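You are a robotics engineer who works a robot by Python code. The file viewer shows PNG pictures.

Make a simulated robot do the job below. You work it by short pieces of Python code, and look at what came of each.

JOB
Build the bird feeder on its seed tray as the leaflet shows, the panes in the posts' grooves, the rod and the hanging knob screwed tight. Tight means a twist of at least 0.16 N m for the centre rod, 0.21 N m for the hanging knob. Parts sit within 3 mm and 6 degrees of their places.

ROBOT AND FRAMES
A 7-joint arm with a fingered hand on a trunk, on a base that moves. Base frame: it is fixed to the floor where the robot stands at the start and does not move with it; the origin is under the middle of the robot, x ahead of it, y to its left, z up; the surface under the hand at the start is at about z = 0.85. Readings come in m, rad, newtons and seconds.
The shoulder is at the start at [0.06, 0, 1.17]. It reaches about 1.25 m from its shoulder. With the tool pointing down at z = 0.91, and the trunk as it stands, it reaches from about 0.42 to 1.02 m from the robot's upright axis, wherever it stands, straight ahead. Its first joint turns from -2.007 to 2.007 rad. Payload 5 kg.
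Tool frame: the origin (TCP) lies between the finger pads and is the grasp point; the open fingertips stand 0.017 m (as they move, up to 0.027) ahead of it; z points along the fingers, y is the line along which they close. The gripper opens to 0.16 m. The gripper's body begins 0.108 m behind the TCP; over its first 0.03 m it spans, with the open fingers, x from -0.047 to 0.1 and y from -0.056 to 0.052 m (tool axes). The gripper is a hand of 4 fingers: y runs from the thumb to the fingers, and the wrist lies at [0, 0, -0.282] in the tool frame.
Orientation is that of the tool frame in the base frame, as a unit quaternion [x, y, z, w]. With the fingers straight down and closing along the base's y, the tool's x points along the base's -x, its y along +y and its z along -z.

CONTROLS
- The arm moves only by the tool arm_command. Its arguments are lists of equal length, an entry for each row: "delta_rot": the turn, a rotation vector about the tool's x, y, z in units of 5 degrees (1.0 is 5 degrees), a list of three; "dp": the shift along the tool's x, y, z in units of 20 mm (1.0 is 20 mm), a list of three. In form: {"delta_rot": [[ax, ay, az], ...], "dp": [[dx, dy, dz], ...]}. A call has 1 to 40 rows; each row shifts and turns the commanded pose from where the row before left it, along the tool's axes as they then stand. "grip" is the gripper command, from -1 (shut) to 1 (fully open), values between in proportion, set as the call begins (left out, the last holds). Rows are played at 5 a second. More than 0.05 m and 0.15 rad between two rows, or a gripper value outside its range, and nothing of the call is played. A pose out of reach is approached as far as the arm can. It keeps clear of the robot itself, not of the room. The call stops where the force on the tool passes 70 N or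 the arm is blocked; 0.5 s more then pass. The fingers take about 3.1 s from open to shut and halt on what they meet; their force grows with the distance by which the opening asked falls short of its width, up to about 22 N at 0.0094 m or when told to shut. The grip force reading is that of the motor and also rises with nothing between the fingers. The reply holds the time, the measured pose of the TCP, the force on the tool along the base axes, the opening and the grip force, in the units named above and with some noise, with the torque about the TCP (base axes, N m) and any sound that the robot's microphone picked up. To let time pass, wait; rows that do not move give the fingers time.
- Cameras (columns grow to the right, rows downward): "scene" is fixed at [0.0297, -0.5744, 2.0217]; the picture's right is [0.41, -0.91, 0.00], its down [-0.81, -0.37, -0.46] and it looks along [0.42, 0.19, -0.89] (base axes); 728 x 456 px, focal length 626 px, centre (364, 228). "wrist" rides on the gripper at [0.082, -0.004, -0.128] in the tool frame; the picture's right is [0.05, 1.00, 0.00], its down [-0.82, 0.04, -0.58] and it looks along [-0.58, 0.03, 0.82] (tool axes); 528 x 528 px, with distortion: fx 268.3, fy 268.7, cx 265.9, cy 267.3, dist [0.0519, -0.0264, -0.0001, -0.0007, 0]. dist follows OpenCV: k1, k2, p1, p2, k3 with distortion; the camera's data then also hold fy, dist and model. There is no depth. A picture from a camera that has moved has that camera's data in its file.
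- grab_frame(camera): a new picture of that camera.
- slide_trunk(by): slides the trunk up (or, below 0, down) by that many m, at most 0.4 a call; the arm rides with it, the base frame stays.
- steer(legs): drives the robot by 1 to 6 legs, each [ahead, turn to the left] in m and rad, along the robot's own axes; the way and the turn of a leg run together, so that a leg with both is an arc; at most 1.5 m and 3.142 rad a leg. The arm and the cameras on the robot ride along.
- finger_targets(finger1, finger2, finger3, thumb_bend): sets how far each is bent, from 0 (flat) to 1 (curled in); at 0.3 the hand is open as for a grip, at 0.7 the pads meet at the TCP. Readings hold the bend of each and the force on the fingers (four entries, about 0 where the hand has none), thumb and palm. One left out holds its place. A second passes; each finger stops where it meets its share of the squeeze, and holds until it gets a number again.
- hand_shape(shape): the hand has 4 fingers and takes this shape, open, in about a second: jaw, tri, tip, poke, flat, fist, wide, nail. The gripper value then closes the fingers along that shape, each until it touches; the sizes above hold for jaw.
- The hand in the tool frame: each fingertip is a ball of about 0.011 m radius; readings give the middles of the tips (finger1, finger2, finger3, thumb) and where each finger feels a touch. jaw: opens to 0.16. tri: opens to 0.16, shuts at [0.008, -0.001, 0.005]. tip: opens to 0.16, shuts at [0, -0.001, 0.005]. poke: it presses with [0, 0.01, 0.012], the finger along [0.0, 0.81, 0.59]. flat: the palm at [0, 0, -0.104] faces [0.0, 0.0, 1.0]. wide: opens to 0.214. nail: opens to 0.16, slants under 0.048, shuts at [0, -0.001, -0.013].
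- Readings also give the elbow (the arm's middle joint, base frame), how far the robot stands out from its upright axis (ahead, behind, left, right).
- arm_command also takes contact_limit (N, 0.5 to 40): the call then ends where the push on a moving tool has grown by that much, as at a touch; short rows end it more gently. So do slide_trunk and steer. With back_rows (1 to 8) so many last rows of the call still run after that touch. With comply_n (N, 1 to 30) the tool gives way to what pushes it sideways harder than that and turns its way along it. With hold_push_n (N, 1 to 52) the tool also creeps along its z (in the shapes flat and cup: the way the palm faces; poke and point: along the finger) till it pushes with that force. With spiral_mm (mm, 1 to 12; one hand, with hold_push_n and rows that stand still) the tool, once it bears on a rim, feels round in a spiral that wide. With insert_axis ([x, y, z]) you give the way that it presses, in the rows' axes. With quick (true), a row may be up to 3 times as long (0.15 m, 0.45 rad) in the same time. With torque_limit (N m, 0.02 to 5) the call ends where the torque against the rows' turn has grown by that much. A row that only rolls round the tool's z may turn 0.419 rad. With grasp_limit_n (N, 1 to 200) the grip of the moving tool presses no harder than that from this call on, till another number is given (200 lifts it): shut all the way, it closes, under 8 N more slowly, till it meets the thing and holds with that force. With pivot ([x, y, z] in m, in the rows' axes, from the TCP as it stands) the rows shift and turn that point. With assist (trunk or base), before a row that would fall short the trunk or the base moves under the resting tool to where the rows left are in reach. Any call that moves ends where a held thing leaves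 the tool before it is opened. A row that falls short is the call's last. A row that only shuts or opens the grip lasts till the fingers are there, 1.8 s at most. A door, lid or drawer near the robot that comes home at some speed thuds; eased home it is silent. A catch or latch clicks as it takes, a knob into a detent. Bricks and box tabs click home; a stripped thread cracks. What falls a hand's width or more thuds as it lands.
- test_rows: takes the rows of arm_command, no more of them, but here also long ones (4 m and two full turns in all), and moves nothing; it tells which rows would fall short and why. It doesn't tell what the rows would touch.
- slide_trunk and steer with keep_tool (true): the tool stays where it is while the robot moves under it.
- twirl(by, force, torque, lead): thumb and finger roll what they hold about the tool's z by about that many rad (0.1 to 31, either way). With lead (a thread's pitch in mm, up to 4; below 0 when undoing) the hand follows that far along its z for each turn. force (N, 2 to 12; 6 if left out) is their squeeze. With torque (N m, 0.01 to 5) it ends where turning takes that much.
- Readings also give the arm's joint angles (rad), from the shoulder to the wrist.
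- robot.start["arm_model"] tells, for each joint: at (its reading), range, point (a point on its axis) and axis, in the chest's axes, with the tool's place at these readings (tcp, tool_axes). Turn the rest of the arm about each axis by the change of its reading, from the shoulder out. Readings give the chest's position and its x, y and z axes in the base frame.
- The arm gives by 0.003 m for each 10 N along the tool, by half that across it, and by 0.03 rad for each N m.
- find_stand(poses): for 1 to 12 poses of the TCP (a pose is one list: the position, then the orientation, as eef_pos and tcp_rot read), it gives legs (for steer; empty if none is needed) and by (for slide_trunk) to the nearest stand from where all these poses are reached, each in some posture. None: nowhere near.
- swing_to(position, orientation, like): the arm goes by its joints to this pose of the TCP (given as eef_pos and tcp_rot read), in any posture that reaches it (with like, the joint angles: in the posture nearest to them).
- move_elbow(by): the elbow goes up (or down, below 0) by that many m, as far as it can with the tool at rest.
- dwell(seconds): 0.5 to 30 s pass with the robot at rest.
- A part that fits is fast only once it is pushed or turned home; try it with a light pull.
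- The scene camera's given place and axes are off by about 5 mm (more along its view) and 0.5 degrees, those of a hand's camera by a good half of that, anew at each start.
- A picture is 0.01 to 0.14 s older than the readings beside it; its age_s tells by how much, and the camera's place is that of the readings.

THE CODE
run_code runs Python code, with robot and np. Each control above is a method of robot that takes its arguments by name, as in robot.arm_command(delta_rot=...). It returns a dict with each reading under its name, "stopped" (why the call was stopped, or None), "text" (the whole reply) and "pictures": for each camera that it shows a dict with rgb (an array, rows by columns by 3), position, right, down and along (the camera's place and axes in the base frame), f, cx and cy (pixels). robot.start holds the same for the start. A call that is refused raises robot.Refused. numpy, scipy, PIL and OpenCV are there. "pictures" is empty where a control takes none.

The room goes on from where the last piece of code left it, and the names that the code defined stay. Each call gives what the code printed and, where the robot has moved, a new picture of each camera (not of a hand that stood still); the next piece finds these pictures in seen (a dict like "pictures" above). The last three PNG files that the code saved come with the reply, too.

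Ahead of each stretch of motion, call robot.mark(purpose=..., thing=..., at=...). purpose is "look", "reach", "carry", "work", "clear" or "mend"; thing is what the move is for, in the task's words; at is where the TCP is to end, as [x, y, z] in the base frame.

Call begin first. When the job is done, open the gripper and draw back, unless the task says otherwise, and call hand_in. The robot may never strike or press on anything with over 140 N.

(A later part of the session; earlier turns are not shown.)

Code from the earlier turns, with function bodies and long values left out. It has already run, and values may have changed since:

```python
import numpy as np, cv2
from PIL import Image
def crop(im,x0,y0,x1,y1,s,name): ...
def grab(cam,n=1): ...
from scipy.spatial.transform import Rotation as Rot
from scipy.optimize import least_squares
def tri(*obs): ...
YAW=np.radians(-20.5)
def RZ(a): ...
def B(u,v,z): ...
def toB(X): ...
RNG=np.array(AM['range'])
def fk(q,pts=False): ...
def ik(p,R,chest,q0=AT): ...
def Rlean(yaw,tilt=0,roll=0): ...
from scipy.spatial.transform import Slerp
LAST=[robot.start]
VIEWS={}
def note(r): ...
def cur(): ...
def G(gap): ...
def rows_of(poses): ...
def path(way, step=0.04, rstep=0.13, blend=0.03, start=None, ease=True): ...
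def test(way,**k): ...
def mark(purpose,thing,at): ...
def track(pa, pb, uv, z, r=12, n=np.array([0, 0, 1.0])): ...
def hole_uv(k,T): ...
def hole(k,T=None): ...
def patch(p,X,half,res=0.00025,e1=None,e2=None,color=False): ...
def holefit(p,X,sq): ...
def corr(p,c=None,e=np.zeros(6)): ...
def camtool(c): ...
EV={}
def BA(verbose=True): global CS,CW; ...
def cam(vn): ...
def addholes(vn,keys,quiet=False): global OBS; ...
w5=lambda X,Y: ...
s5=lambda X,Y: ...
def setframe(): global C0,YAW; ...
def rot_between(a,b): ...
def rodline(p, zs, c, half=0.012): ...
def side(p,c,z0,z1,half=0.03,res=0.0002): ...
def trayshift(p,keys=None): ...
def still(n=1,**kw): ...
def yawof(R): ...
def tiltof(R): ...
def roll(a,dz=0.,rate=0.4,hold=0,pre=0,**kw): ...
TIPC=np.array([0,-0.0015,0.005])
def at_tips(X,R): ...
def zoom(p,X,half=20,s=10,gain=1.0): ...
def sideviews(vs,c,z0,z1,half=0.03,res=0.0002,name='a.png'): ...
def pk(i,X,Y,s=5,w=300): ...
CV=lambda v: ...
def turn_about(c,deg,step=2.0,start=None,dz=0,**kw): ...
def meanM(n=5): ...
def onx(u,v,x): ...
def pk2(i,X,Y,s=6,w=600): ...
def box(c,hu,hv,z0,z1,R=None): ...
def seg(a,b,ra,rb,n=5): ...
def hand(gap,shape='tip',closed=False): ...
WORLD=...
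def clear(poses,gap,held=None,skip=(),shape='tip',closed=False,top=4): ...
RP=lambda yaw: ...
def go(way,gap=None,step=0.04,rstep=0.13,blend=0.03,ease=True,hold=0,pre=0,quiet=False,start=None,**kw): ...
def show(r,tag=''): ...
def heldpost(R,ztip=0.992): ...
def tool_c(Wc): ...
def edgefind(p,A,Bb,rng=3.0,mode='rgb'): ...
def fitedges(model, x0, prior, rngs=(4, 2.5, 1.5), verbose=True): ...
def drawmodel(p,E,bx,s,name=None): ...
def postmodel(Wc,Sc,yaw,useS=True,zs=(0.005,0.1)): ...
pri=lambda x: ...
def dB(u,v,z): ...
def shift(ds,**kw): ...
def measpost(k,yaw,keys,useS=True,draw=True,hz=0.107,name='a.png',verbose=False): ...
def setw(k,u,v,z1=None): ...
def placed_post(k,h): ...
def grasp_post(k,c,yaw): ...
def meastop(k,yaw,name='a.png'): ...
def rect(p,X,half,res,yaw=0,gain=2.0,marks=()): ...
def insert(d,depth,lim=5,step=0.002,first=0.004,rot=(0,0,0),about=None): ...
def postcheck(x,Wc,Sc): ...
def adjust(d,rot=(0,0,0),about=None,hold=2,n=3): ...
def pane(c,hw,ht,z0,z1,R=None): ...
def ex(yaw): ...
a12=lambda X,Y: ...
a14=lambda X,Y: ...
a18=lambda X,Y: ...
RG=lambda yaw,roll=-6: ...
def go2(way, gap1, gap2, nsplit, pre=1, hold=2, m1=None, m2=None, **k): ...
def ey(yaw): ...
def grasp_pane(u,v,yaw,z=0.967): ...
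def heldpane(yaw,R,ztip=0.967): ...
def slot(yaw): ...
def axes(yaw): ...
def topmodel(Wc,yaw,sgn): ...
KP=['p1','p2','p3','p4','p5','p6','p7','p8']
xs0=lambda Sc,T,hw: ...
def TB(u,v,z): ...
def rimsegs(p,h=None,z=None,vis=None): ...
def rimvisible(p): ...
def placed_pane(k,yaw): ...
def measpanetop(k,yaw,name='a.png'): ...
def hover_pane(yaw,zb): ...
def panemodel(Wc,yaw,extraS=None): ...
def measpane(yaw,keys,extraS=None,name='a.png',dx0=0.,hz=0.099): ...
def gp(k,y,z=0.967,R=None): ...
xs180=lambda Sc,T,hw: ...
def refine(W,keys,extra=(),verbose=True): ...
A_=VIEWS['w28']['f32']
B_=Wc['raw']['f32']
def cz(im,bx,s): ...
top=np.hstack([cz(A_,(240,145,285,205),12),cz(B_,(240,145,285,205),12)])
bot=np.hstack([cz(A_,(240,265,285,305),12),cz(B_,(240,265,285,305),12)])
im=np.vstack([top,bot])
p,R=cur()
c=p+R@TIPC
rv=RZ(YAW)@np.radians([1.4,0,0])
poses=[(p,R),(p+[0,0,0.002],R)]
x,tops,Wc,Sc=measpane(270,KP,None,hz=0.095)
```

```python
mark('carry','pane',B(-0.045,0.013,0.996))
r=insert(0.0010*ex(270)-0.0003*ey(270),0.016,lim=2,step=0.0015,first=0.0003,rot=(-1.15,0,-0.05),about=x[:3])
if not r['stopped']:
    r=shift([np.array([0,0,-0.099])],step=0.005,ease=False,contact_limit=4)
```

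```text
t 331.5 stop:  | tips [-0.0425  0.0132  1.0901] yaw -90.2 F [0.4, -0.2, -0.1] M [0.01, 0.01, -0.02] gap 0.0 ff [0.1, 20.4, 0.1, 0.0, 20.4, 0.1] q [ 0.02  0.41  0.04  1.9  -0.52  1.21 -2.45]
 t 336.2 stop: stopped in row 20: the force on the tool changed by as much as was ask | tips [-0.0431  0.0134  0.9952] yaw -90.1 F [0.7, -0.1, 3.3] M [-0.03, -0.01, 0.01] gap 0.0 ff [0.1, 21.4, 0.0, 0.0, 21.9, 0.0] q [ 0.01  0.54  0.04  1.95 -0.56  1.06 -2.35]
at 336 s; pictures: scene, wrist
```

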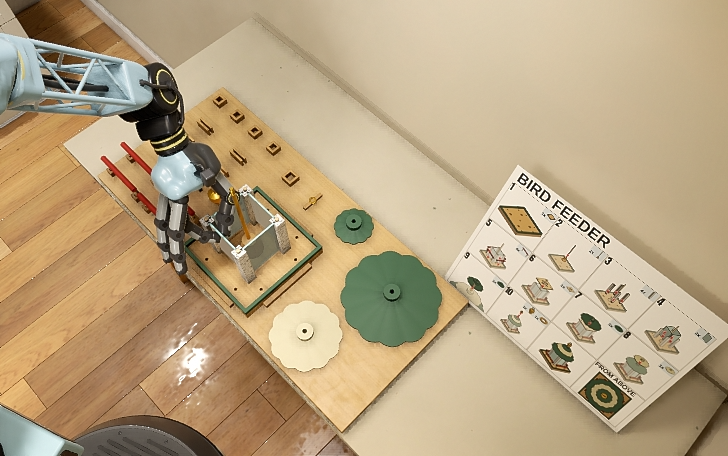

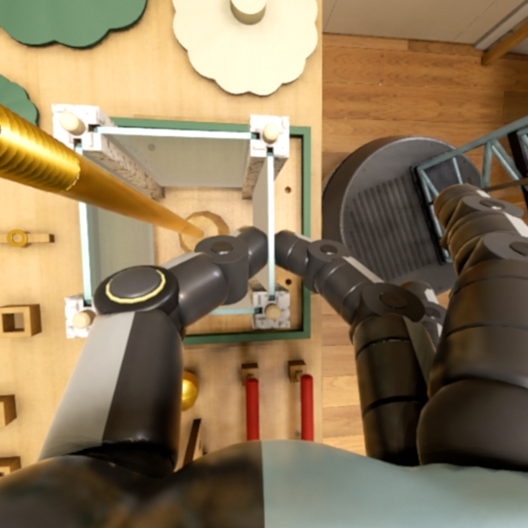

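```python
placed_pane('G2',270)
VIEWS['w29']=grab('wrist',3)
print(list(VIEWS.keys()), list(EV.keys()))
C25=refine(VIEWS['w25'],KP); C29=refine(VIEWS['w29'],KP); C28=refine(VIEWS['w28'],KP)
C26=corr(VIEWS['w26']); C27=corr(VIEWS['w27']); S26=corr(VIEWS['s26'])
crop(VIEWS['w25']['rgb'],320,110,528,220,6,'a.png')
crop(VIEWS['w26']['rgb'],360,0,460,310,4,'b.png')
crop(VIEWS['s26']['rgb'],90,130,220,250,9,'c.png')
```

```text
['w0', 's0', 'w1', 'w2', 'w3', 'w4', 's4', 'w5', 's5', 'w6', 's6', 'w7', 'w8', 'w9', 's9', 'wr0', 'wr1', 'wr2', 'wr3', 'wr4', 'wr5', 'wr6', 'w10', 'w11', 's11', 'w12', 'w13', 's13', 'w14', 's14', 'w15', 'w16', 's16', 'w17', 'w18', 's18', 'w19', 'w20', 's20', 'w21', 'w22', 's22', 'w23', 'w24', 'w25', 'w26', 's26', 'w27', 'w28', 'w29'] ['w0', 'w1', 'w2', 'w3', 'w4', 'w5', 'w6', 'w7', 'w8', 'w9', 'wr0', 'wr1', 'wr2', 'wr3', 'wr4', 'wr5', 'wr6']
refine [-0.7 -0.5 -0.3 -1.8  1.4  0.1] ['p6', 'p8'] rim 6 2 rms 0.1
refine [-1.3 -0.1  1.  -1.4  1.7 -0.1] ['p4', 'p6'] rim 8 3 rms 0.21
refine [-1.  -0.3  1.  -1.9  3.9  0.6] ['p4'] rim 13 4 rms 0.14
at 336 s; pictures: a.png, b.png, c.png
```

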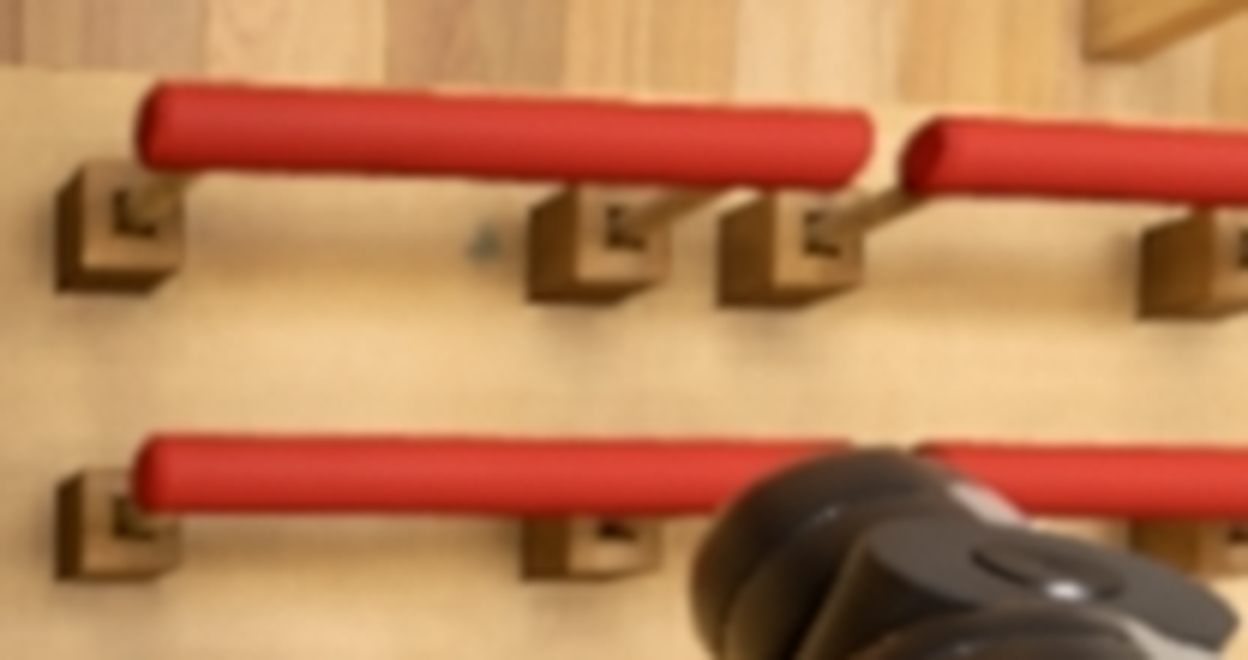

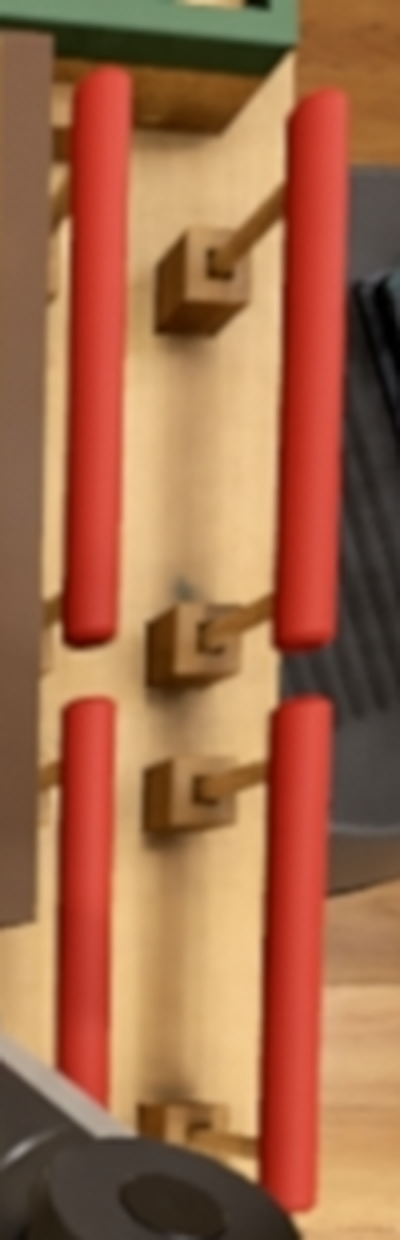

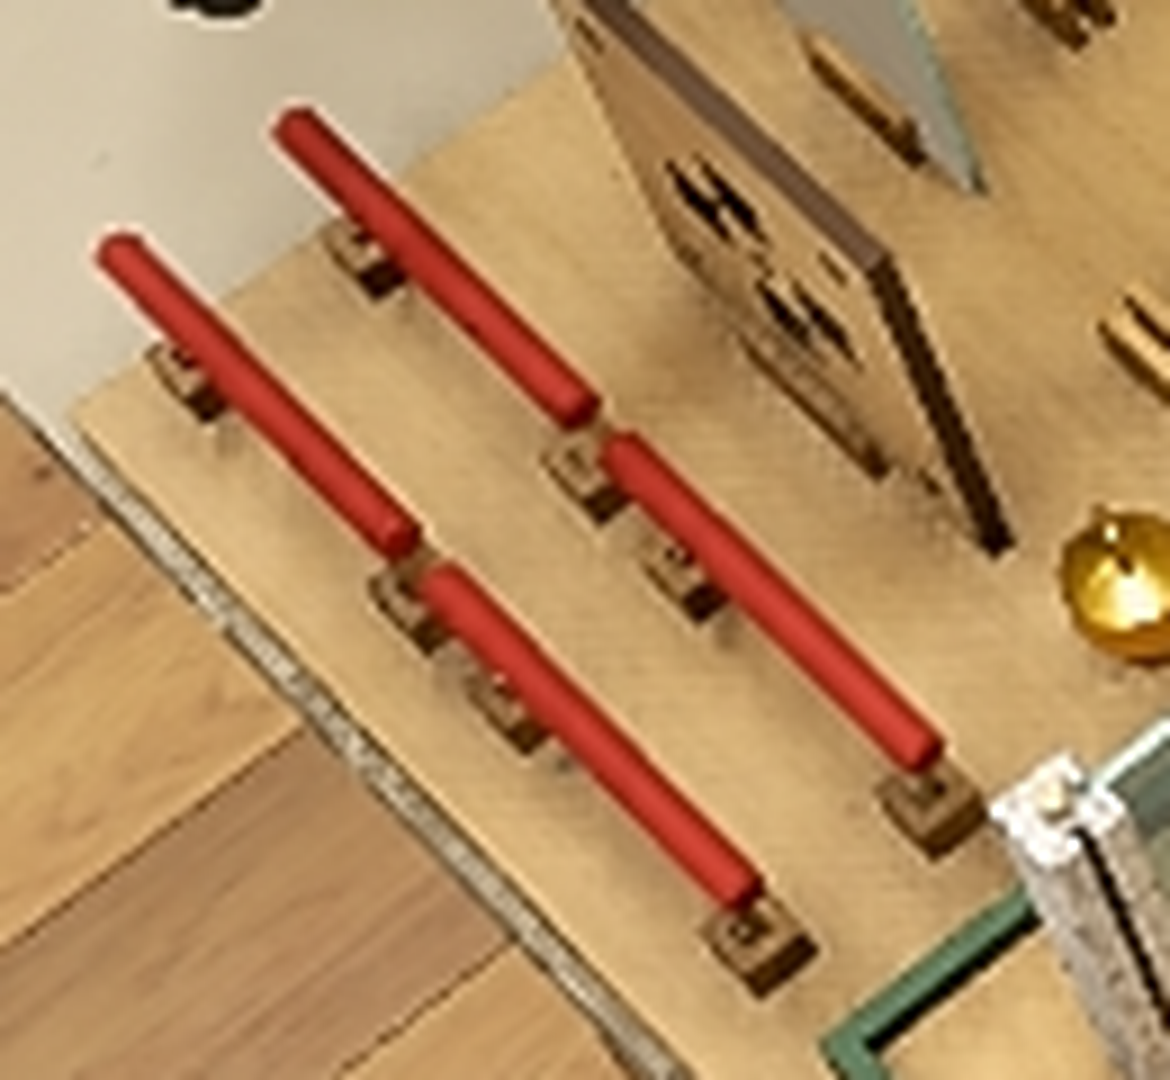

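```python
for ob in [[(C25,345,130.8),(C26,439.5,26.2),(S26,172,228.7)],[(C25,463.3,134.7),(C26,436.2,158.7),(S26,139.1,194.7)]]:
    X,e=tri(*ob); print(toB(X),np.round(np.array(e)*1000,1))
def cyl_edges(p,c,d,r,spans,tag='',mode='rgb'):
    E=[]; w=c-p['position']; w=w-d*(w@d); D=np.linalg.norm(w); w/=D; n=np.cross(d,w)
    s=r/D; 
    for a,b in spans:
        for sg in (1,-1):
            o=r*(sg*n*np.sqrt(1-s*s)-w*s); E.append((p,c+o+a*d,c+o+b*d,mode,0.25,tag+('+' if sg>0 else '-')))
    return E
def cyl_end(p,c,d,r,L,sg,tag=''):
    # outermost point of the end circle as seen along the axis direction
    e=c+sg*L*d; w=e-p['position']; a=w@d*sg; wp=w-d*(w@d); wp/=np.linalg.norm(wp); n=np.cross(d,wp)
    q=e+(-wp*r if a>0 else wp*r)*0.93
    return [(p,q-n*r*0.45,q+n*r*0.45,'rgb',0.4,tag+'e')]
def perchfit(c0,views,r0=0.005,L0=0.06,verbose=True):
    def m(x):
        c=x[:3]; d=dB(np.sin(x[3]),np.cos(x[3]),0) if False else RZ(YAW)@np.array([np.sin(x[3]),np.cos(x[3]),0]); E=[]
        for p,spans,ends,t in views:
            E+=cyl_edges(p,c,d,x[4],spans,t)
            for sg in ends: E+=cyl_end(p,c,d,x[4],x[5],sg,t)
        return E
    x,sd=fitedges(m,np.r_[c0,0,r0,L0],lambda x:np.r_[(x[:3]-c0)/0.01,x[3]/0.02,(x[4]-r0)/0.001,(x[5]-L0)/0.003],rngs=(4,2.5,1.5),verbose=verbose)
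    print(toB(x[:3]),np.degrees(x[3]).round(2),x[4:],'sd',np.round(sd*1000,2)); return x,m(x)
sp=[(-0.05,-0.02),(-0.01,0.02),(0.025,0.05)]
```

```text
[-0.0896  0.1304  0.9177] [0.7 1.2 1.5]
[-0.0893  0.2432  0.9183] [1.6 1.1 1.1]
at 336 s; pictures: none, as the robot has not moved
```

```python
PER={}; EE=[]
for k,c0,vs in [('A',B(-0.0895,0.187,0.918),[(C25,sp,(1,-1),'25'),(C26,sp,(1,-1),'26'),(S26,sp,(1,-1),'s'),(C28,sp,(-1,),'28'),(C29,sp[:1],(-1,),'29')]),
             ('B',B(-0.0445,0.187,0.918),[(C25,sp[:2],(-1,),'25'),(C26,sp,(1,-1),'26'),(S26,sp,(1,-1),'s'),(C28,sp,(-1,),'28'),(C29,sp[:1],(-1,),'29')]),
             ('C',B(-0.0895,0.312,0.918),[(C25,[(-0.05,-0.03)],(-1,),'25'),(C26,sp,(1,-1),'26'),(S26,sp,(1,-1),'s')]),
             ('D',B(-0.0445,0.312,0.918),[(C25,[(-0.04,-0.02)],(),'25'),(C26,sp[:2],(-1,),'26'),(S26,sp,(1,-1),'s')])]:
    PER[k],E=perchfit(c0,vs,L0=0.057); EE+=E
Image.fromarray(np.hstack([drawmodel(C26,EE,(360,0,460,310),3),np.vstack([drawmodel(C25,EE,(320,110,528,220),4),np.zeros((490,832,3),np.uint8)])])).save('a.png')
drawmodel(S26,EE,(90,130,220,250),8,'b.png');
```

```text
edges [('25+', -0.3), ('25-', -0.3), ('25+', -0.2), ('25-', -0.4), ('25+', -0.3), ('25-', -0.4), ('25e', 0.7), ('25e', 0.3), ('26+', 0.6), ('26-', 0.9), ('26+', 0.4), ('26-', 0.7), ('26+', 0.1), ('26-', 0.6), ('26e', -0.4), ('26e', -1.3), ('s+', 0.2), ('s-', 0.2), ('s+', 0.1), ('s-', 0.2), ('s+', 0.1), ('s-', 0.2), ('se', -0.1), ('se', 0.0), ('28+', -0.0), ('28-', -0.2), ('28+', -0.1), ('28-', -0.1), ('28+', -0.1), ('28-', -0.0), ('28e', -0.3), ('29+', 0.0), ('29-', -0.4), ('29e', 0.5)]
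[-0.0903  0.1874  0.9154] 0.13 [0.0058 0.0569] sd [0.15 0.3  0.33 2.87 0.09 0.3 ]
edges [('25+', -0.2), ('25-', 0.1), ('25+', -0.2), ('25-', 0.1), ('25e', 0.4), ('26+', 0.8), ('26-', -1.3), ('26+', 0.6), ('26-', 0.1), ('26+', 0.4), ('26-', -0.1), ('26e', -0.1), ('26e', -1.5), ('s+', -0.1), ('s-', 0.1), ('s+', -0.2), ('s-', 0.2), ('s+', -0.2), ('s-', 0.0), ('se', 0.2), ('se', -0.1), ('28+', -0.0), ('28-', -0.1), ('28+', -0.3), ('28-', -0.0), ('28+', -0.5), ('28-', 0.1), ('28e', -0.2), ('29+', 0.0), ('29-', 0.0), ('29e', 0.7)]
[-0.04    0.1871  0.9159] 0.07 [0.0057 0.057 ] sd [0.13 0.25 0.35 2.89 0.08 0.28]
edges [('25+', -0.2), ('25-', -0.6), ('25e', 1.3), ('26+', 0.0), ('26-', 0.4), ('26+', 0.2), ('26-', 0.1), ('26+', -0.0), ('26-', 0.0), ('26e', -0.1), ('26e', -1.2), ('s+', 0.1), ('s-', 0.0), ('s+', -0.2), ('s-', -0.1), ('s+', 0.0), ('s-', -0.2), ('se', 0.3), ('se', 0.3)]
[-0.09    0.3151  0.9153] 0.31 [0.0059 0.0566] sd [0.25 0.54 0.3  3.33 0.09 0.55]
edges [('25+', 1.4), ('25-', 0.1), ('26+', -0.7), ('26-', 0.0), ('26+', -0.4), ('26-', 0.3), ('26e', 0.2), ('s+', 0.2), ('s-', -0.9), ('s+', 0.2), ('s-', -0.7), ('s+', 0.5), ('s-', -0.7), ('se', -0.0), ('se', -1.2)]
[-0.0406  0.3128  0.9211] -0.46 [0.0069 0.0539] sd [0.34 0.57 0.63 9.01 0.2  0.65]
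at 336 s; pictures: a.png, b.png
```

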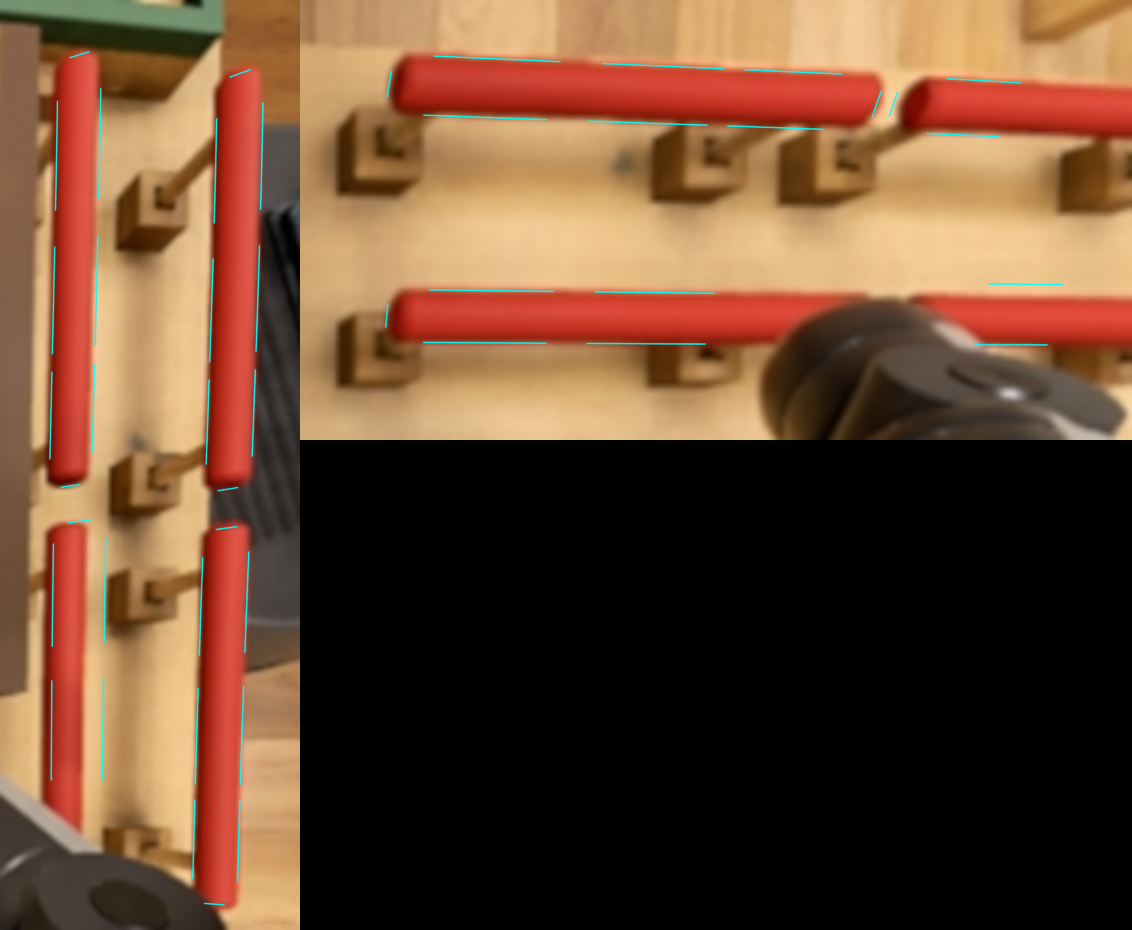

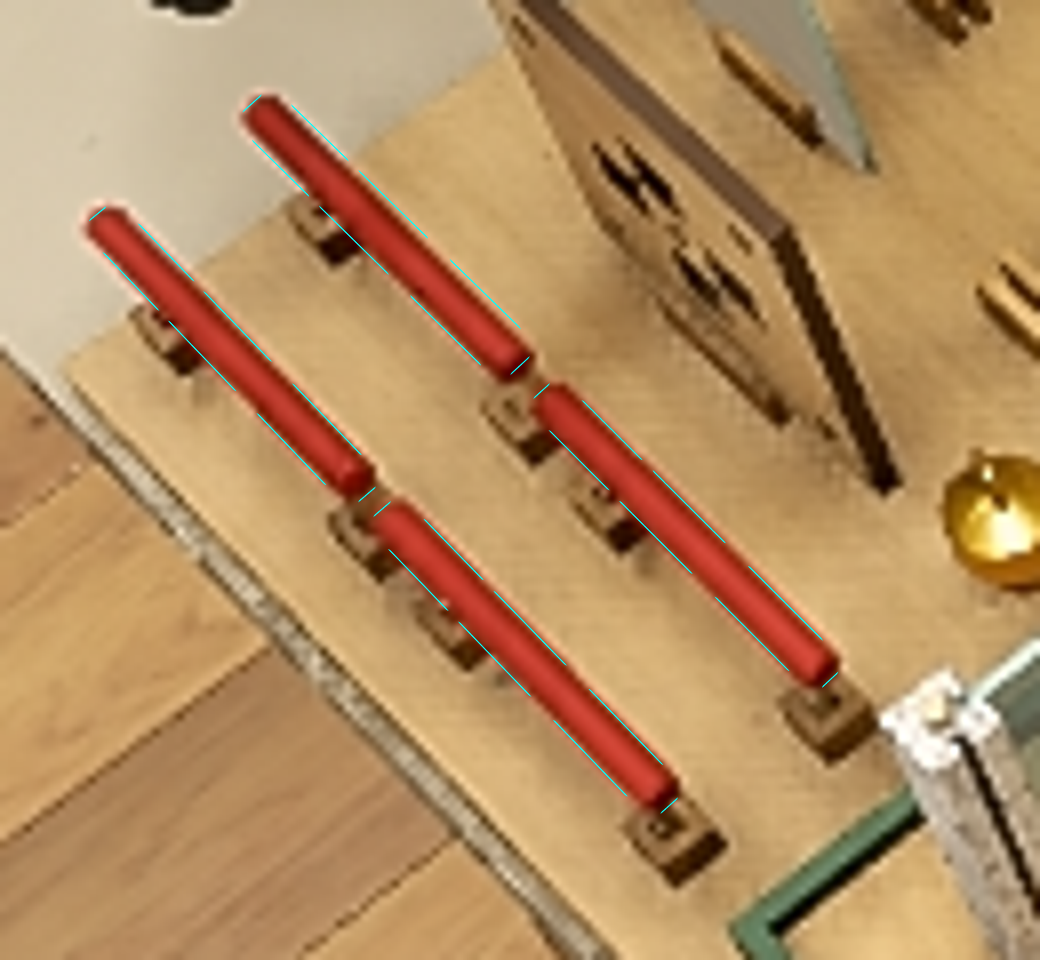

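```python
PC={'A':(-0.0901,0.1874),'B':(-0.0400,0.1872),'C':(-0.0900,0.3150),'D':(-0.0400,0.3150)}; ZP=0.9157
WORLD.pop('perches',None)
for k,(u,v) in PC.items():
    WORLD['per'+k]=(u,v,0.0055,0.0575,0.910,0.9212)
    for s in (1,-1): WORLD['blk%s%d'%(k,s)]=(u,v+s*0.045,0.008,0.008,0.87,0.884)
WORLD['board']=(0.0625,0,0.1725,0.38,0.8,0.870)
WORLD['knob']=(0.0247,0.1445,0.016,0.016,0.87,0.905); WORLD['ring']=(0.0247,0.1445,0.011,0.011,0.9,0.923)
print(robot.start['arm_model'])
print(LAST[0]['joint angles'],{k:v for k,v in LAST[0].items() if 'chest' in k or 'elbow' in k or 'stands' in k})
```

```text
{'at': [0.64507, 0.41033, 0.41225, 1.81933, -0.19635, 0.95225, -1.71967], 'range': [[-1.95477, 1.95477], [-0.31416, 2.70526], [-2.56563, 2.56563], [0.03491, 2.56563], [-2.86234, 2.86234], [-2.00713, 2.00713], [-3.00197, 3.00197]], 'point': [[0.0599, 0.0, -0.0999], [0.0599, 0.0, 0.0001], [0.1076, -0.0359, 0.1374], [0.2584, -0.1277, 0.4421], [0.4003, -0.1574, 0.3911], [0.6528, -0.1951, 0.2095], [0.6528, -0.1951, 0.1395]], 'axis': [[0.0001, 0.0, -1.0], [0.6013, 0.799, 0.0], [0.3187, -0.2398, 0.917], [0.2572, 0.953, 0.1598], [0.8059, -0.1203, -0.5797], [0.1483, 0.9889, 0.0009], [0.0004, 0.0009, -1.0]], 'slides': [False, False, False, False, False, False, False], 'tcp': [0.6529, -0.1949, -0.0723], 'tool_axes': [[-1.0, 0.0, -0.0004], [0.0, 1.0, 0.0009], [0.0004, 0.0009, -1.0]]}
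[0.012, 0.538, 0.037, 1.953, -0.56, 1.059, -2.351] {'elbow': [0.1626, -0.0025, 1.5798], 'stands out': [0.734, 0.31, 0.35, 0.35], 'chest position': [-0.1902, 0.0, 1.1718], 'chest axes': [[1.0, 0.0, 0.0], [0.0, 1.0, -0.0001], [0.0, 0.0001, 1.0]]}
at 336 s; pictures: none, as the robot has not moved
```

```python
CH=np.array(LAST[0]['chest position']); q0=np.array(LAST[0]['joint angles'])
BARC=np.array([0,-0.0004,0.005])
def at_bar(X,R): return (np.array(X)-R@BARC,R)
def ikp(tag,pose,chest=None,q=None):
    qq,e=ik(pose[0],pose[1],CH if chest is None else chest,q0 if q is None else q); m=np.minimum(qq-RNG[:,0],RNG[:,1]-qq)
    print(tag,np.round(qq,2),'err %.3f'%e,'margin %.2f j%d'%(m.min(),m.argmin()+1)); return qq
TH=37
for tag,X,yw in [('pickC',B(*PC['C'],ZP),270),('pickD',B(*PC['D'],ZP),270),('-u',B(-0.08,0,0.925),270),('-v',B(0,-0.08,0.925),360),('+u',B(0.08,0,0.925),90)]:
    ps=at_bar(X,Rlean(yw,0,TH)); ikp(tag,ps)
    clear([(ps[0]+[0,0,0.03],ps[1]),ps],0.014,shape='jaw',top=6)
for tag,X,yw in [('pickA',B(*PC['A'],ZP),180),('pickB',B(*PC['B'],ZP),180),('+v',B(0,0.08,0.925),90),('-v',B(0,-0.08,0.925),270),('+u',B(0.08,0,0.925),0),('-u',B(-0.08,0,0.925),180)]:
    ps=at_bar(X,Rlean(yw,15,0)); ikp(tag,ps)
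    clear([(ps[0]+[0,0,0.03],ps[1]),ps],0.122,shape='tip',top=6,skip=('perC','perD'))
```

```text
pickC [-0.41  0.57  0.11  2.26 -1.83  0.55 -0.55] err 0.000 margin 0.31 j4
clearance: [('perC', 'finger', -4, 0.5), ('perC', 'thumb', 0, 1.0), ('blkC-1', 'finger', 11, 1.0), ('blkC1', 'finger', 11, 1.0), ('perD', 'thumb', 20, 1.0), ('board', 'finger', 23, 1.0)] rows 1
pickD [-0.35  0.6   0.11  2.18 -1.82  0.51 -0.64] err 0.000 margin 0.39 j4
clearance: [('perC', 'finger', -14, 0.75), ('perD', 'finger', -4, 0.5), ('perD', 'thumb', 0, 1.0), ('blkD-1', 'finger', 11, 1.0), ('blkD1', 'finger', 11, 1.0), ('blkC-1', 'finger', 12, 1.0)] rows 1
-u [-0.05  0.43 -0.24  2.57  0.07 -0.41 -3.  ] err 0.172 margin 0.00 j4
clearance: [('G2', 'thumb', 5, 0.0), ('rim2', 'finger', 6, 1.0), ('tray', 'finger', 14, 1.0), ('P1', 'thumb', 20, 1.0), ('P2', 'thumb', 21, 1.0), ('P1', 'finger', 26, 0.0)] rows 1
-v [ 0.64  0.68 -0.05  1.95 -2.32 -0.94 -2.54] err 0.000 margin 0.46 j7
clearance: [('roofs', 'finger', 1, 1.0), ('G4', 'thumb', 5, 0.0), ('rim4', 'finger', 6, 1.0), ('tray', 'finger', 14, 1.0), ('P3', 'thumb', 21, 1.0), ('P1', 'thumb', 21, 1.0)] rows 1
+u [0.31 1.   0.05 1.23 0.01 1.55 0.08] err 0.000 margin 0.46 j6
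clearance: [('G3', 'thumb', 5, 0.0), ('rim1', 'finger', 6, 1.0), ('tray', 'finger', 14, 1.0), ('P4', 'thumb', 20, 1.0), ('P3', 'thumb', 21, 1.0), ('P4', 'finger', 26, 0.0)] rows 1
pickA [-0.16  0.46  0.03  2.28 -0.69  0.23 -0.38] err 0.000 margin 0.29 j4
clearance: [('perA', 'finger', 2, 1.0), ('perA', 'thumb', 5, 1.0), ('rim3', 'thumb', 13, 1.0), ('rim2', 'thumb', 13, 1.0), ('blkC-1', 'finger', 20, 1.0), ('tray', 'thumb', 20, 1.0)] rows 1
pickB [-0.1   0.51  0.04  2.17 -0.56  0.27 -0.56] err 0.000 margin 0.39 j4
clearance: [('perB', 'finger', 2, 1.0), ('perB', 'thumb', 5, 1.0), ('rim3', 'thumb', 13, 1.0), ('ceil', 'idle', 16, 0.0), ('blkD-1', 'finger', 20, 1.0), ('tray', 'thumb', 20, 1.0)] rows 1
+v [ 0.03  0.61  0.04  1.93 -0.4   0.74  0.67] err 0.000 margin 0.63 j4
clearance: [('P4', 'idle', 8, 1.0), ('P4', 'finger', 17, 0.0), ('P4pin', 'idle', 18, 1.0), ('rim3', 'finger', 19, 1.0), ('P2', 'thumb', 19, 0.0), ('rim3', 'thumb', 21, 1.0)] rows 1
-v [ 1.1   0.71  0.74  2.01 -0.33  0.63 -3.  ] err 0.001 margin 0.00 j7
clearance: [('P1', 'idle', 9, 1.0), ('P1', 'finger', 18, 0.0), ('P1pin', 'idle', 18, 1.0), ('rim4', 'finger', 19, 1.0), ('roofs', 'idle', 19, 1.0), ('P3', 'thumb', 19, 0.0)] rows 1
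+u [ 0.05  0.8  -0.33  1.59 -2.86 -1.07 -1.7 ] err 0.000 margin 0.00 j5
clearance: [('P3', 'idle', 9, 1.0), ('roofs', 'idle', 17, 1.0), ('P3', 'finger', 18, 0.0), ('P3pin', 'idle', 18, 1.0), ('rim1', 'finger', 19, 1.0), ('P4', 'thumb', 19, 0.0)] rows 1
-u [ 0.25  0.38  0.03  2.4  -0.44  0.11 -1.  ] err 0.000 margin 0.16 j4
clearance: [('P2', 'idle', 9, 1.0), ('perA', 'idle', 11, 1.0), ('P2', 'finger', 18, 0.0), ('P2pin', 'idle', 18, 1.0), ('perB', 'idle', 19, 1.0), ('rim2', 'finger', 19, 1.0)] rows 1
at 336 s; pictures: none, as the robot has not moved
```

```python
def track(poses,chest,q):
    Q=[];E=[]
    for p,R in poses:
        def f(qq):
            a,b=fk(qq); return np.r_[(a+chest-p)*10,Rot.from_matrix(b@R.T).as_rotvec()*2,0.01*(qq-q),0.004*qq[2]]
        s=least_squares(f,np.clip(q,RNG[:,0]+.001,RNG[:,1]-.001),bounds=(RNG[:,0],RNG[:,1]),max_nfev=30); q=s.x; Q.append(q); E.append(np.linalg.norm(s.fun[:6]))
    return np.array(Q),np.array(E)
def summ(tag,Q,E):
    m=np.minimum(Q-RNG[:,0],RNG[:,1]-Q).min(0); print(tag,'err %.3f'%E.max(),'margin %.2f j%d'%(m.min(),m.argmin()+1),'min|j6| %.2f'%abs(Q[:,5]).min(),'travel',np.round(abs(np.diff(Q,axis=0)).sum(0),1),'end',np.round(Q[-1],2))
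p0=cur()
RS=lambda yw:Rlean(yw,0,TH); RE=lambda yw:Rlean(yw,15,0)
segs=[('toC',[at_bar(B(-0.09,0.1,1.08),RG(270)),at_bar(B(*PC['C'],0.96),RS(270)),at_bar(B(*PC['C'],ZP),RS(270))]),
 ('C->-u',[at_bar(B(*PC['C'],0.98),RS(270)),at_bar(B(-0.09,0,0.98),RS(270)),at_bar(B(-0.08,0,0.925),RS(270))]),
 ('toD',[at_bar(B(-0.09,0,0.98),RS(270)),at_bar(B(*PC['D'],0.96),RS(270)),at_bar(B(*PC['D'],ZP),RS(270))]),
 ('D->+u',[at_bar(B(*PC['D'],1.07),RS(270)),at_bar(B(0.08,0.2,1.07),RS(180)),at_bar(B(0.1,0,1.0),RS(90)),at_bar(B(0.08,0,0.925),RS(90))]),
 ('toA',[at_bar(B(0.1,0,1.03),RS(90)),at_bar(B(0.08,0.2,1.07),RE(130)),at_bar(B(*PC['A'],0.98),RE(180)),at_bar(B(*PC['A'],ZP),RE(180))]),
 ('A->-v',[at_bar(B(*PC['A'],1.0),RE(180)),at_bar(B(-0.13,-0.05,1.0),RE(200)),at_bar(B(0,-0.1,1.0),RE(270)),at_bar(B(0,-0.08,0.925),RE(270))])]
for dx,dz in [(0,0),(-0.12,0),(-0.2,0),(-0.12,-0.1)]:
    ch=CH+[dx,0,dz]; print('---',dx,dz); q,_=ik(*p0,ch,q0); st=p0
    for tag,way in segs:
        P=path(way,step=0.06,rstep=0.2,start=st,ease=False); Q,E=track(P,ch,q); summ(tag,Q,E); q=Q[-1]; st=way[-1]
```

```text
--- 0 0
toC err 0.000 margin 0.31 j4 min|j6| 0.43 travel [0.6 0.4 0.3 0.3 1.4 1.  1.8] end [-0.52  0.57 -0.01  2.26 -1.84  0.49 -0.51]
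C->-u err 0.201 margin 0.00 j4 min|j6| 0.26 travel [0.7 0.5 0.5 0.3 1.4 0.4 0.9] end [ 0.18  0.41  0.01  2.57 -2.86  0.42 -0.11]
toD err 0.189 margin 0.00 j4 min|j6| 0.24 travel [1.  0.5 0.6 0.4 1.3 0.4 0.8] end [-0.71  0.62 -0.32  2.18 -1.86  0.3  -0.49]
D->+u err 0.000 margin 0.30 j6 min|j6| 0.31 travel [0.9 0.9 0.3 1.1 2.  1.5 2.1] end [ 0.19  1.01 -0.17  1.23  0.16  1.56 -0.03]
toA err 0.000 margin 0.29 j4 min|j6| 0.21 travel [0.5 0.8 0.4 1.2 0.7 1.6 0.7] end [-0.21  0.46 -0.03  2.28 -0.59  0.21 -0.47]
A->-v err 0.000 margin 0.00 j7 min|j6| 0.21 travel [1.5 0.8 1.  0.7 1.2 0.8 2.5] end [ 1.11  0.71  0.75  2.01 -0.35  0.63 -2.99]
--- -0.12 0
toC err 0.000 margin 0.55 j7 min|j6| 0.18 travel [0.8 0.4 0.6 0.4 1.  1.3 1.5] end [-0.78  0.73 -0.45  1.99 -1.43  0.18 -0.91]
C->-u err 0.000 margin 0.19 j5 min|j6| 0.19 travel [1.  0.4 0.6 0.4 1.5 0.3 1.1] end [ 0.24  0.52  0.12  2.35 -2.67  0.4  -0.3 ]
toD err 0.000 margin 0.19 j5 min|j6| 0.26 travel [0.6 0.4 0.4 0.5 1.3 0.3 1. ] end [-0.39  0.72 -0.04  1.89 -1.52  0.38 -1.01]
D->+u err 0.123 margin 0.00 j6 min|j6| 0.38 travel [0.7 1.  1.  1.6 1.5 1.7 2.1] end [0.27 1.34 0.07 0.52 0.01 1.92 0.13]
toA err 0.084 margin 0.00 j6 min|j6| 0.38 travel [0.5 0.9 0.3 1.6 0.6 1.7 0.8] end [-0.04  0.6   0.13  1.98 -0.55  0.38 -0.58]
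A->-v err 0.000 margin 0.00 j7 min|j6| 0.36 travel [1.1 0.7 0.7 0.8 0.4 0.8 2.4] end [ 0.88  0.81  0.63  1.72 -0.26  0.75 -3.  ]
--- -0.2 0
toC err 0.000 margin 0.48 j7 min|j6| 0.21 travel [0.7 0.3 0.5 0.5 0.5 1.4 1.1] end [-0.66  0.8  -0.39  1.79 -0.96  0.21 -1.43]
C->-u err 0.000 margin 0.39 j4 min|j6| 0.02 travel [0.3 0.3 0.6 0.4 0.4 0.8 0.5] end [-0.56  0.78 -0.82  2.16 -0.83 -0.38 -1.81]
toD err 0.000 margin 0.39 j4 min|j6| 0.04 travel [0.1 0.4 0.5 0.5 0.2 0.7 0.2] end [-0.58  0.85 -0.37  1.67 -0.74  0.22 -1.7 ]
D->+u err 0.579 margin 0.01 j6 min|j6| 0.22 travel [0.8 1.1 0.5 1.5 0.8 1.8 2.2] end [0.23 1.48 0.03 0.18 0.06 1.96 0.15]
toA err 1.659 margin 0.00 j4 min|j6| 1.83 travel [0.4 0.4 0.4 0.1 0.6 0.4 1.2] end [-0.13  1.55 -0.17  0.03  0.05  1.98 -1.08]
A->-v err 1.659 margin 0.00 j4 min|j6| 0.43 travel [1.  1.6 0.9 2.5 0.5 2.2 1.9] end [ 0.75  0.91  0.57  1.48 -0.24  0.86 -3.  ]
--- -0.12 -0.1
toC err 0.000 margin 0.47 j7 min|j6| 0.37 travel [0.6 0.3 0.3 0.5 0.7 1.3 1.2] end [-0.58  0.52 -0.21  1.98 -1.12  0.37 -1.35]
C->-u err 0.001 margin 0.23 j4 min|j6| 0.10 travel [0.8 0.4 0.7 0.4 1.3 0.5 1. ] end [ 0.26  0.3   0.14  2.34 -2.22  0.21 -0.75]
toD err 0.001 margin 0.23 j4 min|j6| 0.17 travel [0.5 0.5 0.2 0.5 1.1 0.4 0.8] end [-0.21  0.57  0.19  1.88 -1.29  0.52 -1.33]
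D->+u err 0.271 margin 0.00 j6 min|j6| 0.52 travel [0.9 1.1 1.5 1.6 1.3 1.5 2.2] end [ 0.27  1.23  0.09  0.54 -0.    2.01  0.14]
toA err 0.242 margin 0.00 j6 min|j6| 0.54 travel [0.5 0.9 0.3 1.5 0.4 1.5 1. ] end [-0.02  0.45  0.15  1.95 -0.38  0.54 -0.76]
A->-v err 0.000 margin 0.00 j7 min|j6| 0.54 travel [1.1 0.8 0.7 0.8 1.  0.7 2.2] end [ 0.93  0.7   0.71  1.68 -0.22  0.9  -3.  ]
at 336 s; pictures: none, as the robot has not moved
```

```python
def back(pose,d): return (pose[0]-pose[1][:,2]*d,pose[1])
p,R=cur()
Rm=Rot.from_matrix([R,RS(270)]); Rmid=Slerp([0,1],Rm)(0.35).as_matrix()
sw=at_bar(B(-0.095,0.11,1.06),Rmid)
way1=[(p+[0,0,0.03],R),sw]
clear(path(way1),0.010,top=5); clear([sw,sw],0.16,shape='jaw',top=3)
gC=at_bar(B(*PC['C'],ZP),RS(270)); way2=[back(gC,0.06),back(gC,0.028)]
clear(path(way2,start=sw),0.16,shape='jaw',top=3); clear(path(way2,start=sw),0.025,shape='jaw',top=3); clear([back(gC,0.028),gC],0.025,shape='jaw',top=5)
print(test(way1+way2+[gC])['text'][:300])
st=gC; q,_=ik(*gC,CH,q0)
gD=at_bar(B(*PC['D'],ZP),RS(270))
segs=[('C->+u',[at_bar(B(*PC['C'],1.06),RS(270)),at_bar(B(0.06,0.18,1.07),RS(180)),at_bar(B(0.1,0,1.0),RS(90)),at_bar(B(0.08,0,0.925),RS(90))]),
 ('toD',[at_bar(B(0.12,0,1.0),RS(90)),at_bar(B(0.06,0.18,1.07),RS(180)),back(gD,0.1),gD]),
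 ('D->-v',[at_bar(B(*PC['D'],1.06),RS(270)),at_bar(B(0.06,0.16,1.07),RS(180)),at_bar(B(0.12,0,1.04),RS(90)),at_bar(B(0.0,-0.1,1.0),RS(0)),at_bar(B(0,-0.08,0.925),RS(0))])]
for tag,way in segs:
    P=path(way,step=0.06,rstep=0.2,start=st,ease=False); Q,E=track(P,CH,q); summ(tag,Q,E); q=Q[-1]; st=way[-1]
```

```text
clearance: [('G2', 'finger', 2, 0.0), ('G2', 'thumb', 5, 1.25), ('P2pin', 'thumb', 6, 2.25), ('G1', 'thumb', 6, 0.0), ('rod', 'thumb', 7, 0.0)] rows 6
clearance: [('P2', 'thumb', 81, 0.0), ('P2pin', 'thumb', 83, 0.0), ('G1', 'thumb', 84, 0.0)] rows 1
clearance: [('ceil', 'thumb', 35, 9.0), ('board', 'finger', 58, 9.0), ('perD', 'thumb', 62, 9.0)] rows 9
clearance: [('perC', 'finger', 17, 9.0), ('perC', 'thumb', 21, 9.0), ('blkC1', 'finger', 37, 9.0)] rows 9
clearance: [('perC', 'finger', 4, 1.0), ('perC', 'thumb', 6, 1.0), ('blkC1', 'finger', 10, 1.0), ('blkC-1', 'finger', 10, 1.0), ('perD', 'thumb', 16, 1.0)] rows 1
every row is in reach
fingertips at the last pose, as now bent (base frame): [[0.376, 0.176, 0.858], [0.45, 0.181, 0.909], [0.396, 0.233, 0.859], [0.463, 0.176, 0.922]]
C->+u err 0.000 margin 0.31 j4 min|j6| 0.52 travel [0.6 1.  0.3 1.2 2.  1.3 1.7] end [ 0.22  1.01 -0.12  1.23  0.13  1.56 -0.01]
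toD err 0.000 margin 0.27 j6 min|j6| 0.51 travel [0.7 0.8 0.3 1.4 1.9 1.4 1.2] end [-0.36  0.6   0.1   2.18 -1.82  0.51 -0.64]
D->-v err 0.000 margin 0.22 j6 min|j6| 0.49 travel [1.  1.3 0.5 2.  2.7 2.1 2.5] end [ 0.56  0.68 -0.16  1.95  0.88  0.99  0.55]
at 336 s; pictures: scene, wrist
```

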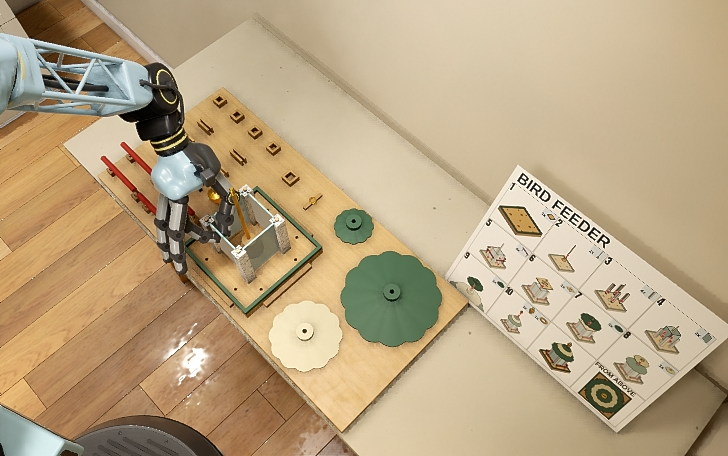

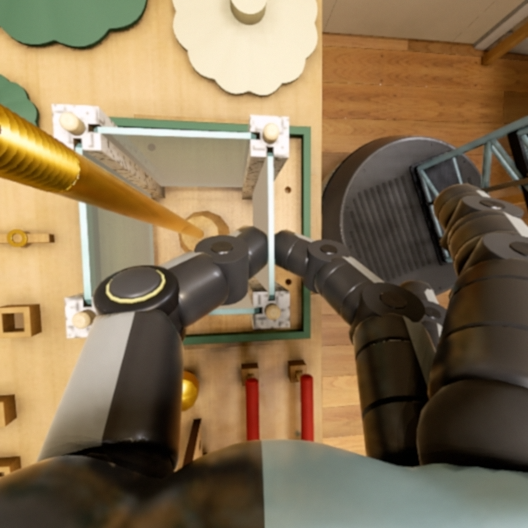

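```python
way1=[(p+[0,0,0.042],R),sw]
mark('clear','pane',sw[0])
still(1,grip=G(0.010))
r=go(way1,blend=0.015)
mark('reach','perch',gC[0])
r=note(robot.hand_shape(shape='jaw')); print(r['fingertips'],r['finger_gap'])
r=go(way2,gap=0.025,step=0.03,hold=2); print(r['fingertips'])
```

```text
t 339.5 stop:  | tips [-0.0932  0.1099  1.0602] yaw -93.3 F [0.4, -0.1, -0.4] M [0.01, 0.01, -0.03] gap 0.0096 ff [0.1, 0.0, 0.0, 0.0, 0.0, 0.0] q [-0.1   0.28  0.11  2.14 -0.57  0.87 -2.15]
[[0.0297, 0.0925, 0.0059], [0.0002, 0.0835, 0.0085], [-0.0303, 0.0909, 0.006], [0.0003, -0.0879, 0.0072]] 0.1591
 t 343.5 stop:  | tips [-0.1071  0.3156  0.9377] yaw -89.8 F [0.6, 0.8, 0.0] M [0.02, -0.01, 0.03] gap 0.0271 ff [0.0, 0.0, 0.1, 0.1, 0.0, 0.1] q [-0.61  0.52 -0.07  2.29 -1.76  0.47 -0.56]
    {'mean force': [0.37, -0.16, -0.29]}
[[0.0303, 0.0213, 0.0065], [0.0003, 0.0213, 0.0051], [-0.0293, 0.0225, 0.0055], [-0.0005, -0.0256, 0.0044]]
at 344 s; pictures: scene, wrist
```

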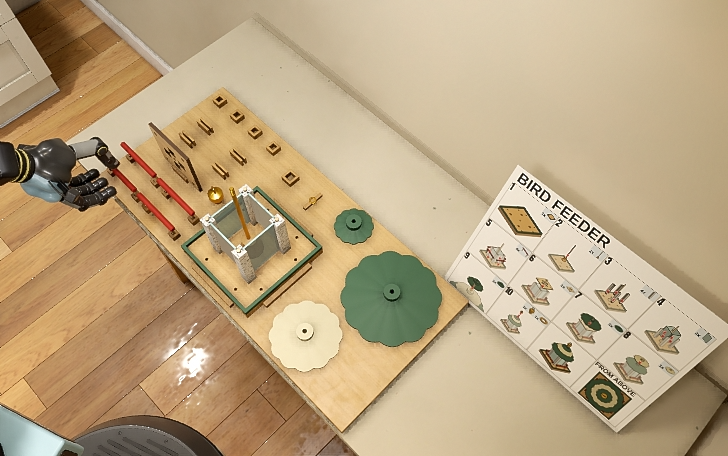

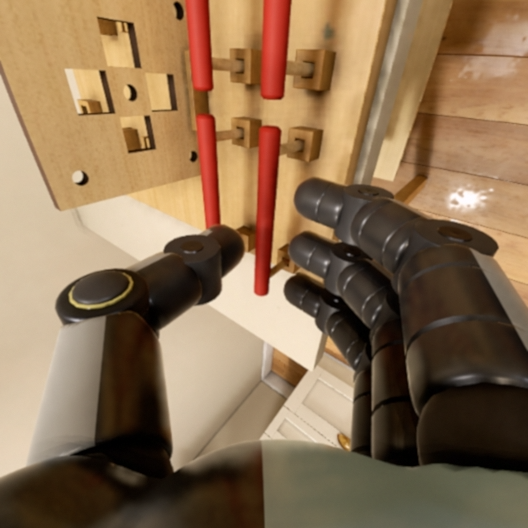

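```python
VIEWS['w30']=grab('wrist',4); VIEWS['s30']=grab('scene',4); C30=corr(VIEWS['w30']); S30=corr(VIEWS['s30'])
dv=RZ(YAW)[:,1]; du=RZ(YAW)[:,0]
sp2=[(-0.05,-0.025),(-0.02,0.01),(0.02,0.05)]
xc,E=perchfit(B(*PC['C'],ZP),[(C30,sp2,(1,-1),'30'),(C26,sp,(1,-1),'26'),(S26,sp,(1,-1),'s'),(C25,[(-0.05,-0.03)],(-1,),'25')],r0=0.0056,L0=0.057)
Em=[]
for k in 'ABCD':
    c=B(*PC[k],ZP); Em+=cyl_edges(C30,c,dv,0.0055,[(-0.0575,0.0575)])
    for s in (1,-1): Em+=cyl_edges(C30,c+s*0.045*dv,np.array([0,0,1.]),0.0025,[(-0.046,-0.005)])
p,R=cur()
drawmodel(C30,Em,(180,20,350,310),4,'a.png'); crop(VIEWS['w30']['rgb'],180,30,340,170,7,'b.png')
print('bar in tool',R.T@(xc[:3]-p), R.T@(B(*PC['C'],ZP)-p), R.T@dv)
```

```text
edges [('30+', 0.2), ('30-', 0.2), ('30+', 0.1), ('30-', -0.0), ('30+', -0.1), ('30-', -0.3), ('30e', 0.3), ('30e', -0.2), ('26+', -0.1), ('26-', 0.3), ('26+', 0.2), ('26-', 0.2), ('26+', 0.1), ('26-', 0.2), ('26e', -0.3), ('26e', -0.1), ('s+', -0.2), ('s-', -0.2), ('s+', -0.4), ('s-', -0.2), ('s+', -0.1), ('s-', -0.3), ('se', 0.1), ('se', 0.7), ('25+', -0.6), ('25-', -0.9), ('25e', 1.3)]
[-0.0897  0.3146  0.9157] 0.02 [0.0058 0.0573] sd [0.11 0.19 0.12 2.71 0.06 0.2 ]
bar in tool [ 0.0011 -0.002   0.0331] [ 0.0007 -0.0018  0.0328] [-1.     -0.0037  0.0001]
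at 344 s; pictures: a.png, b.png
```

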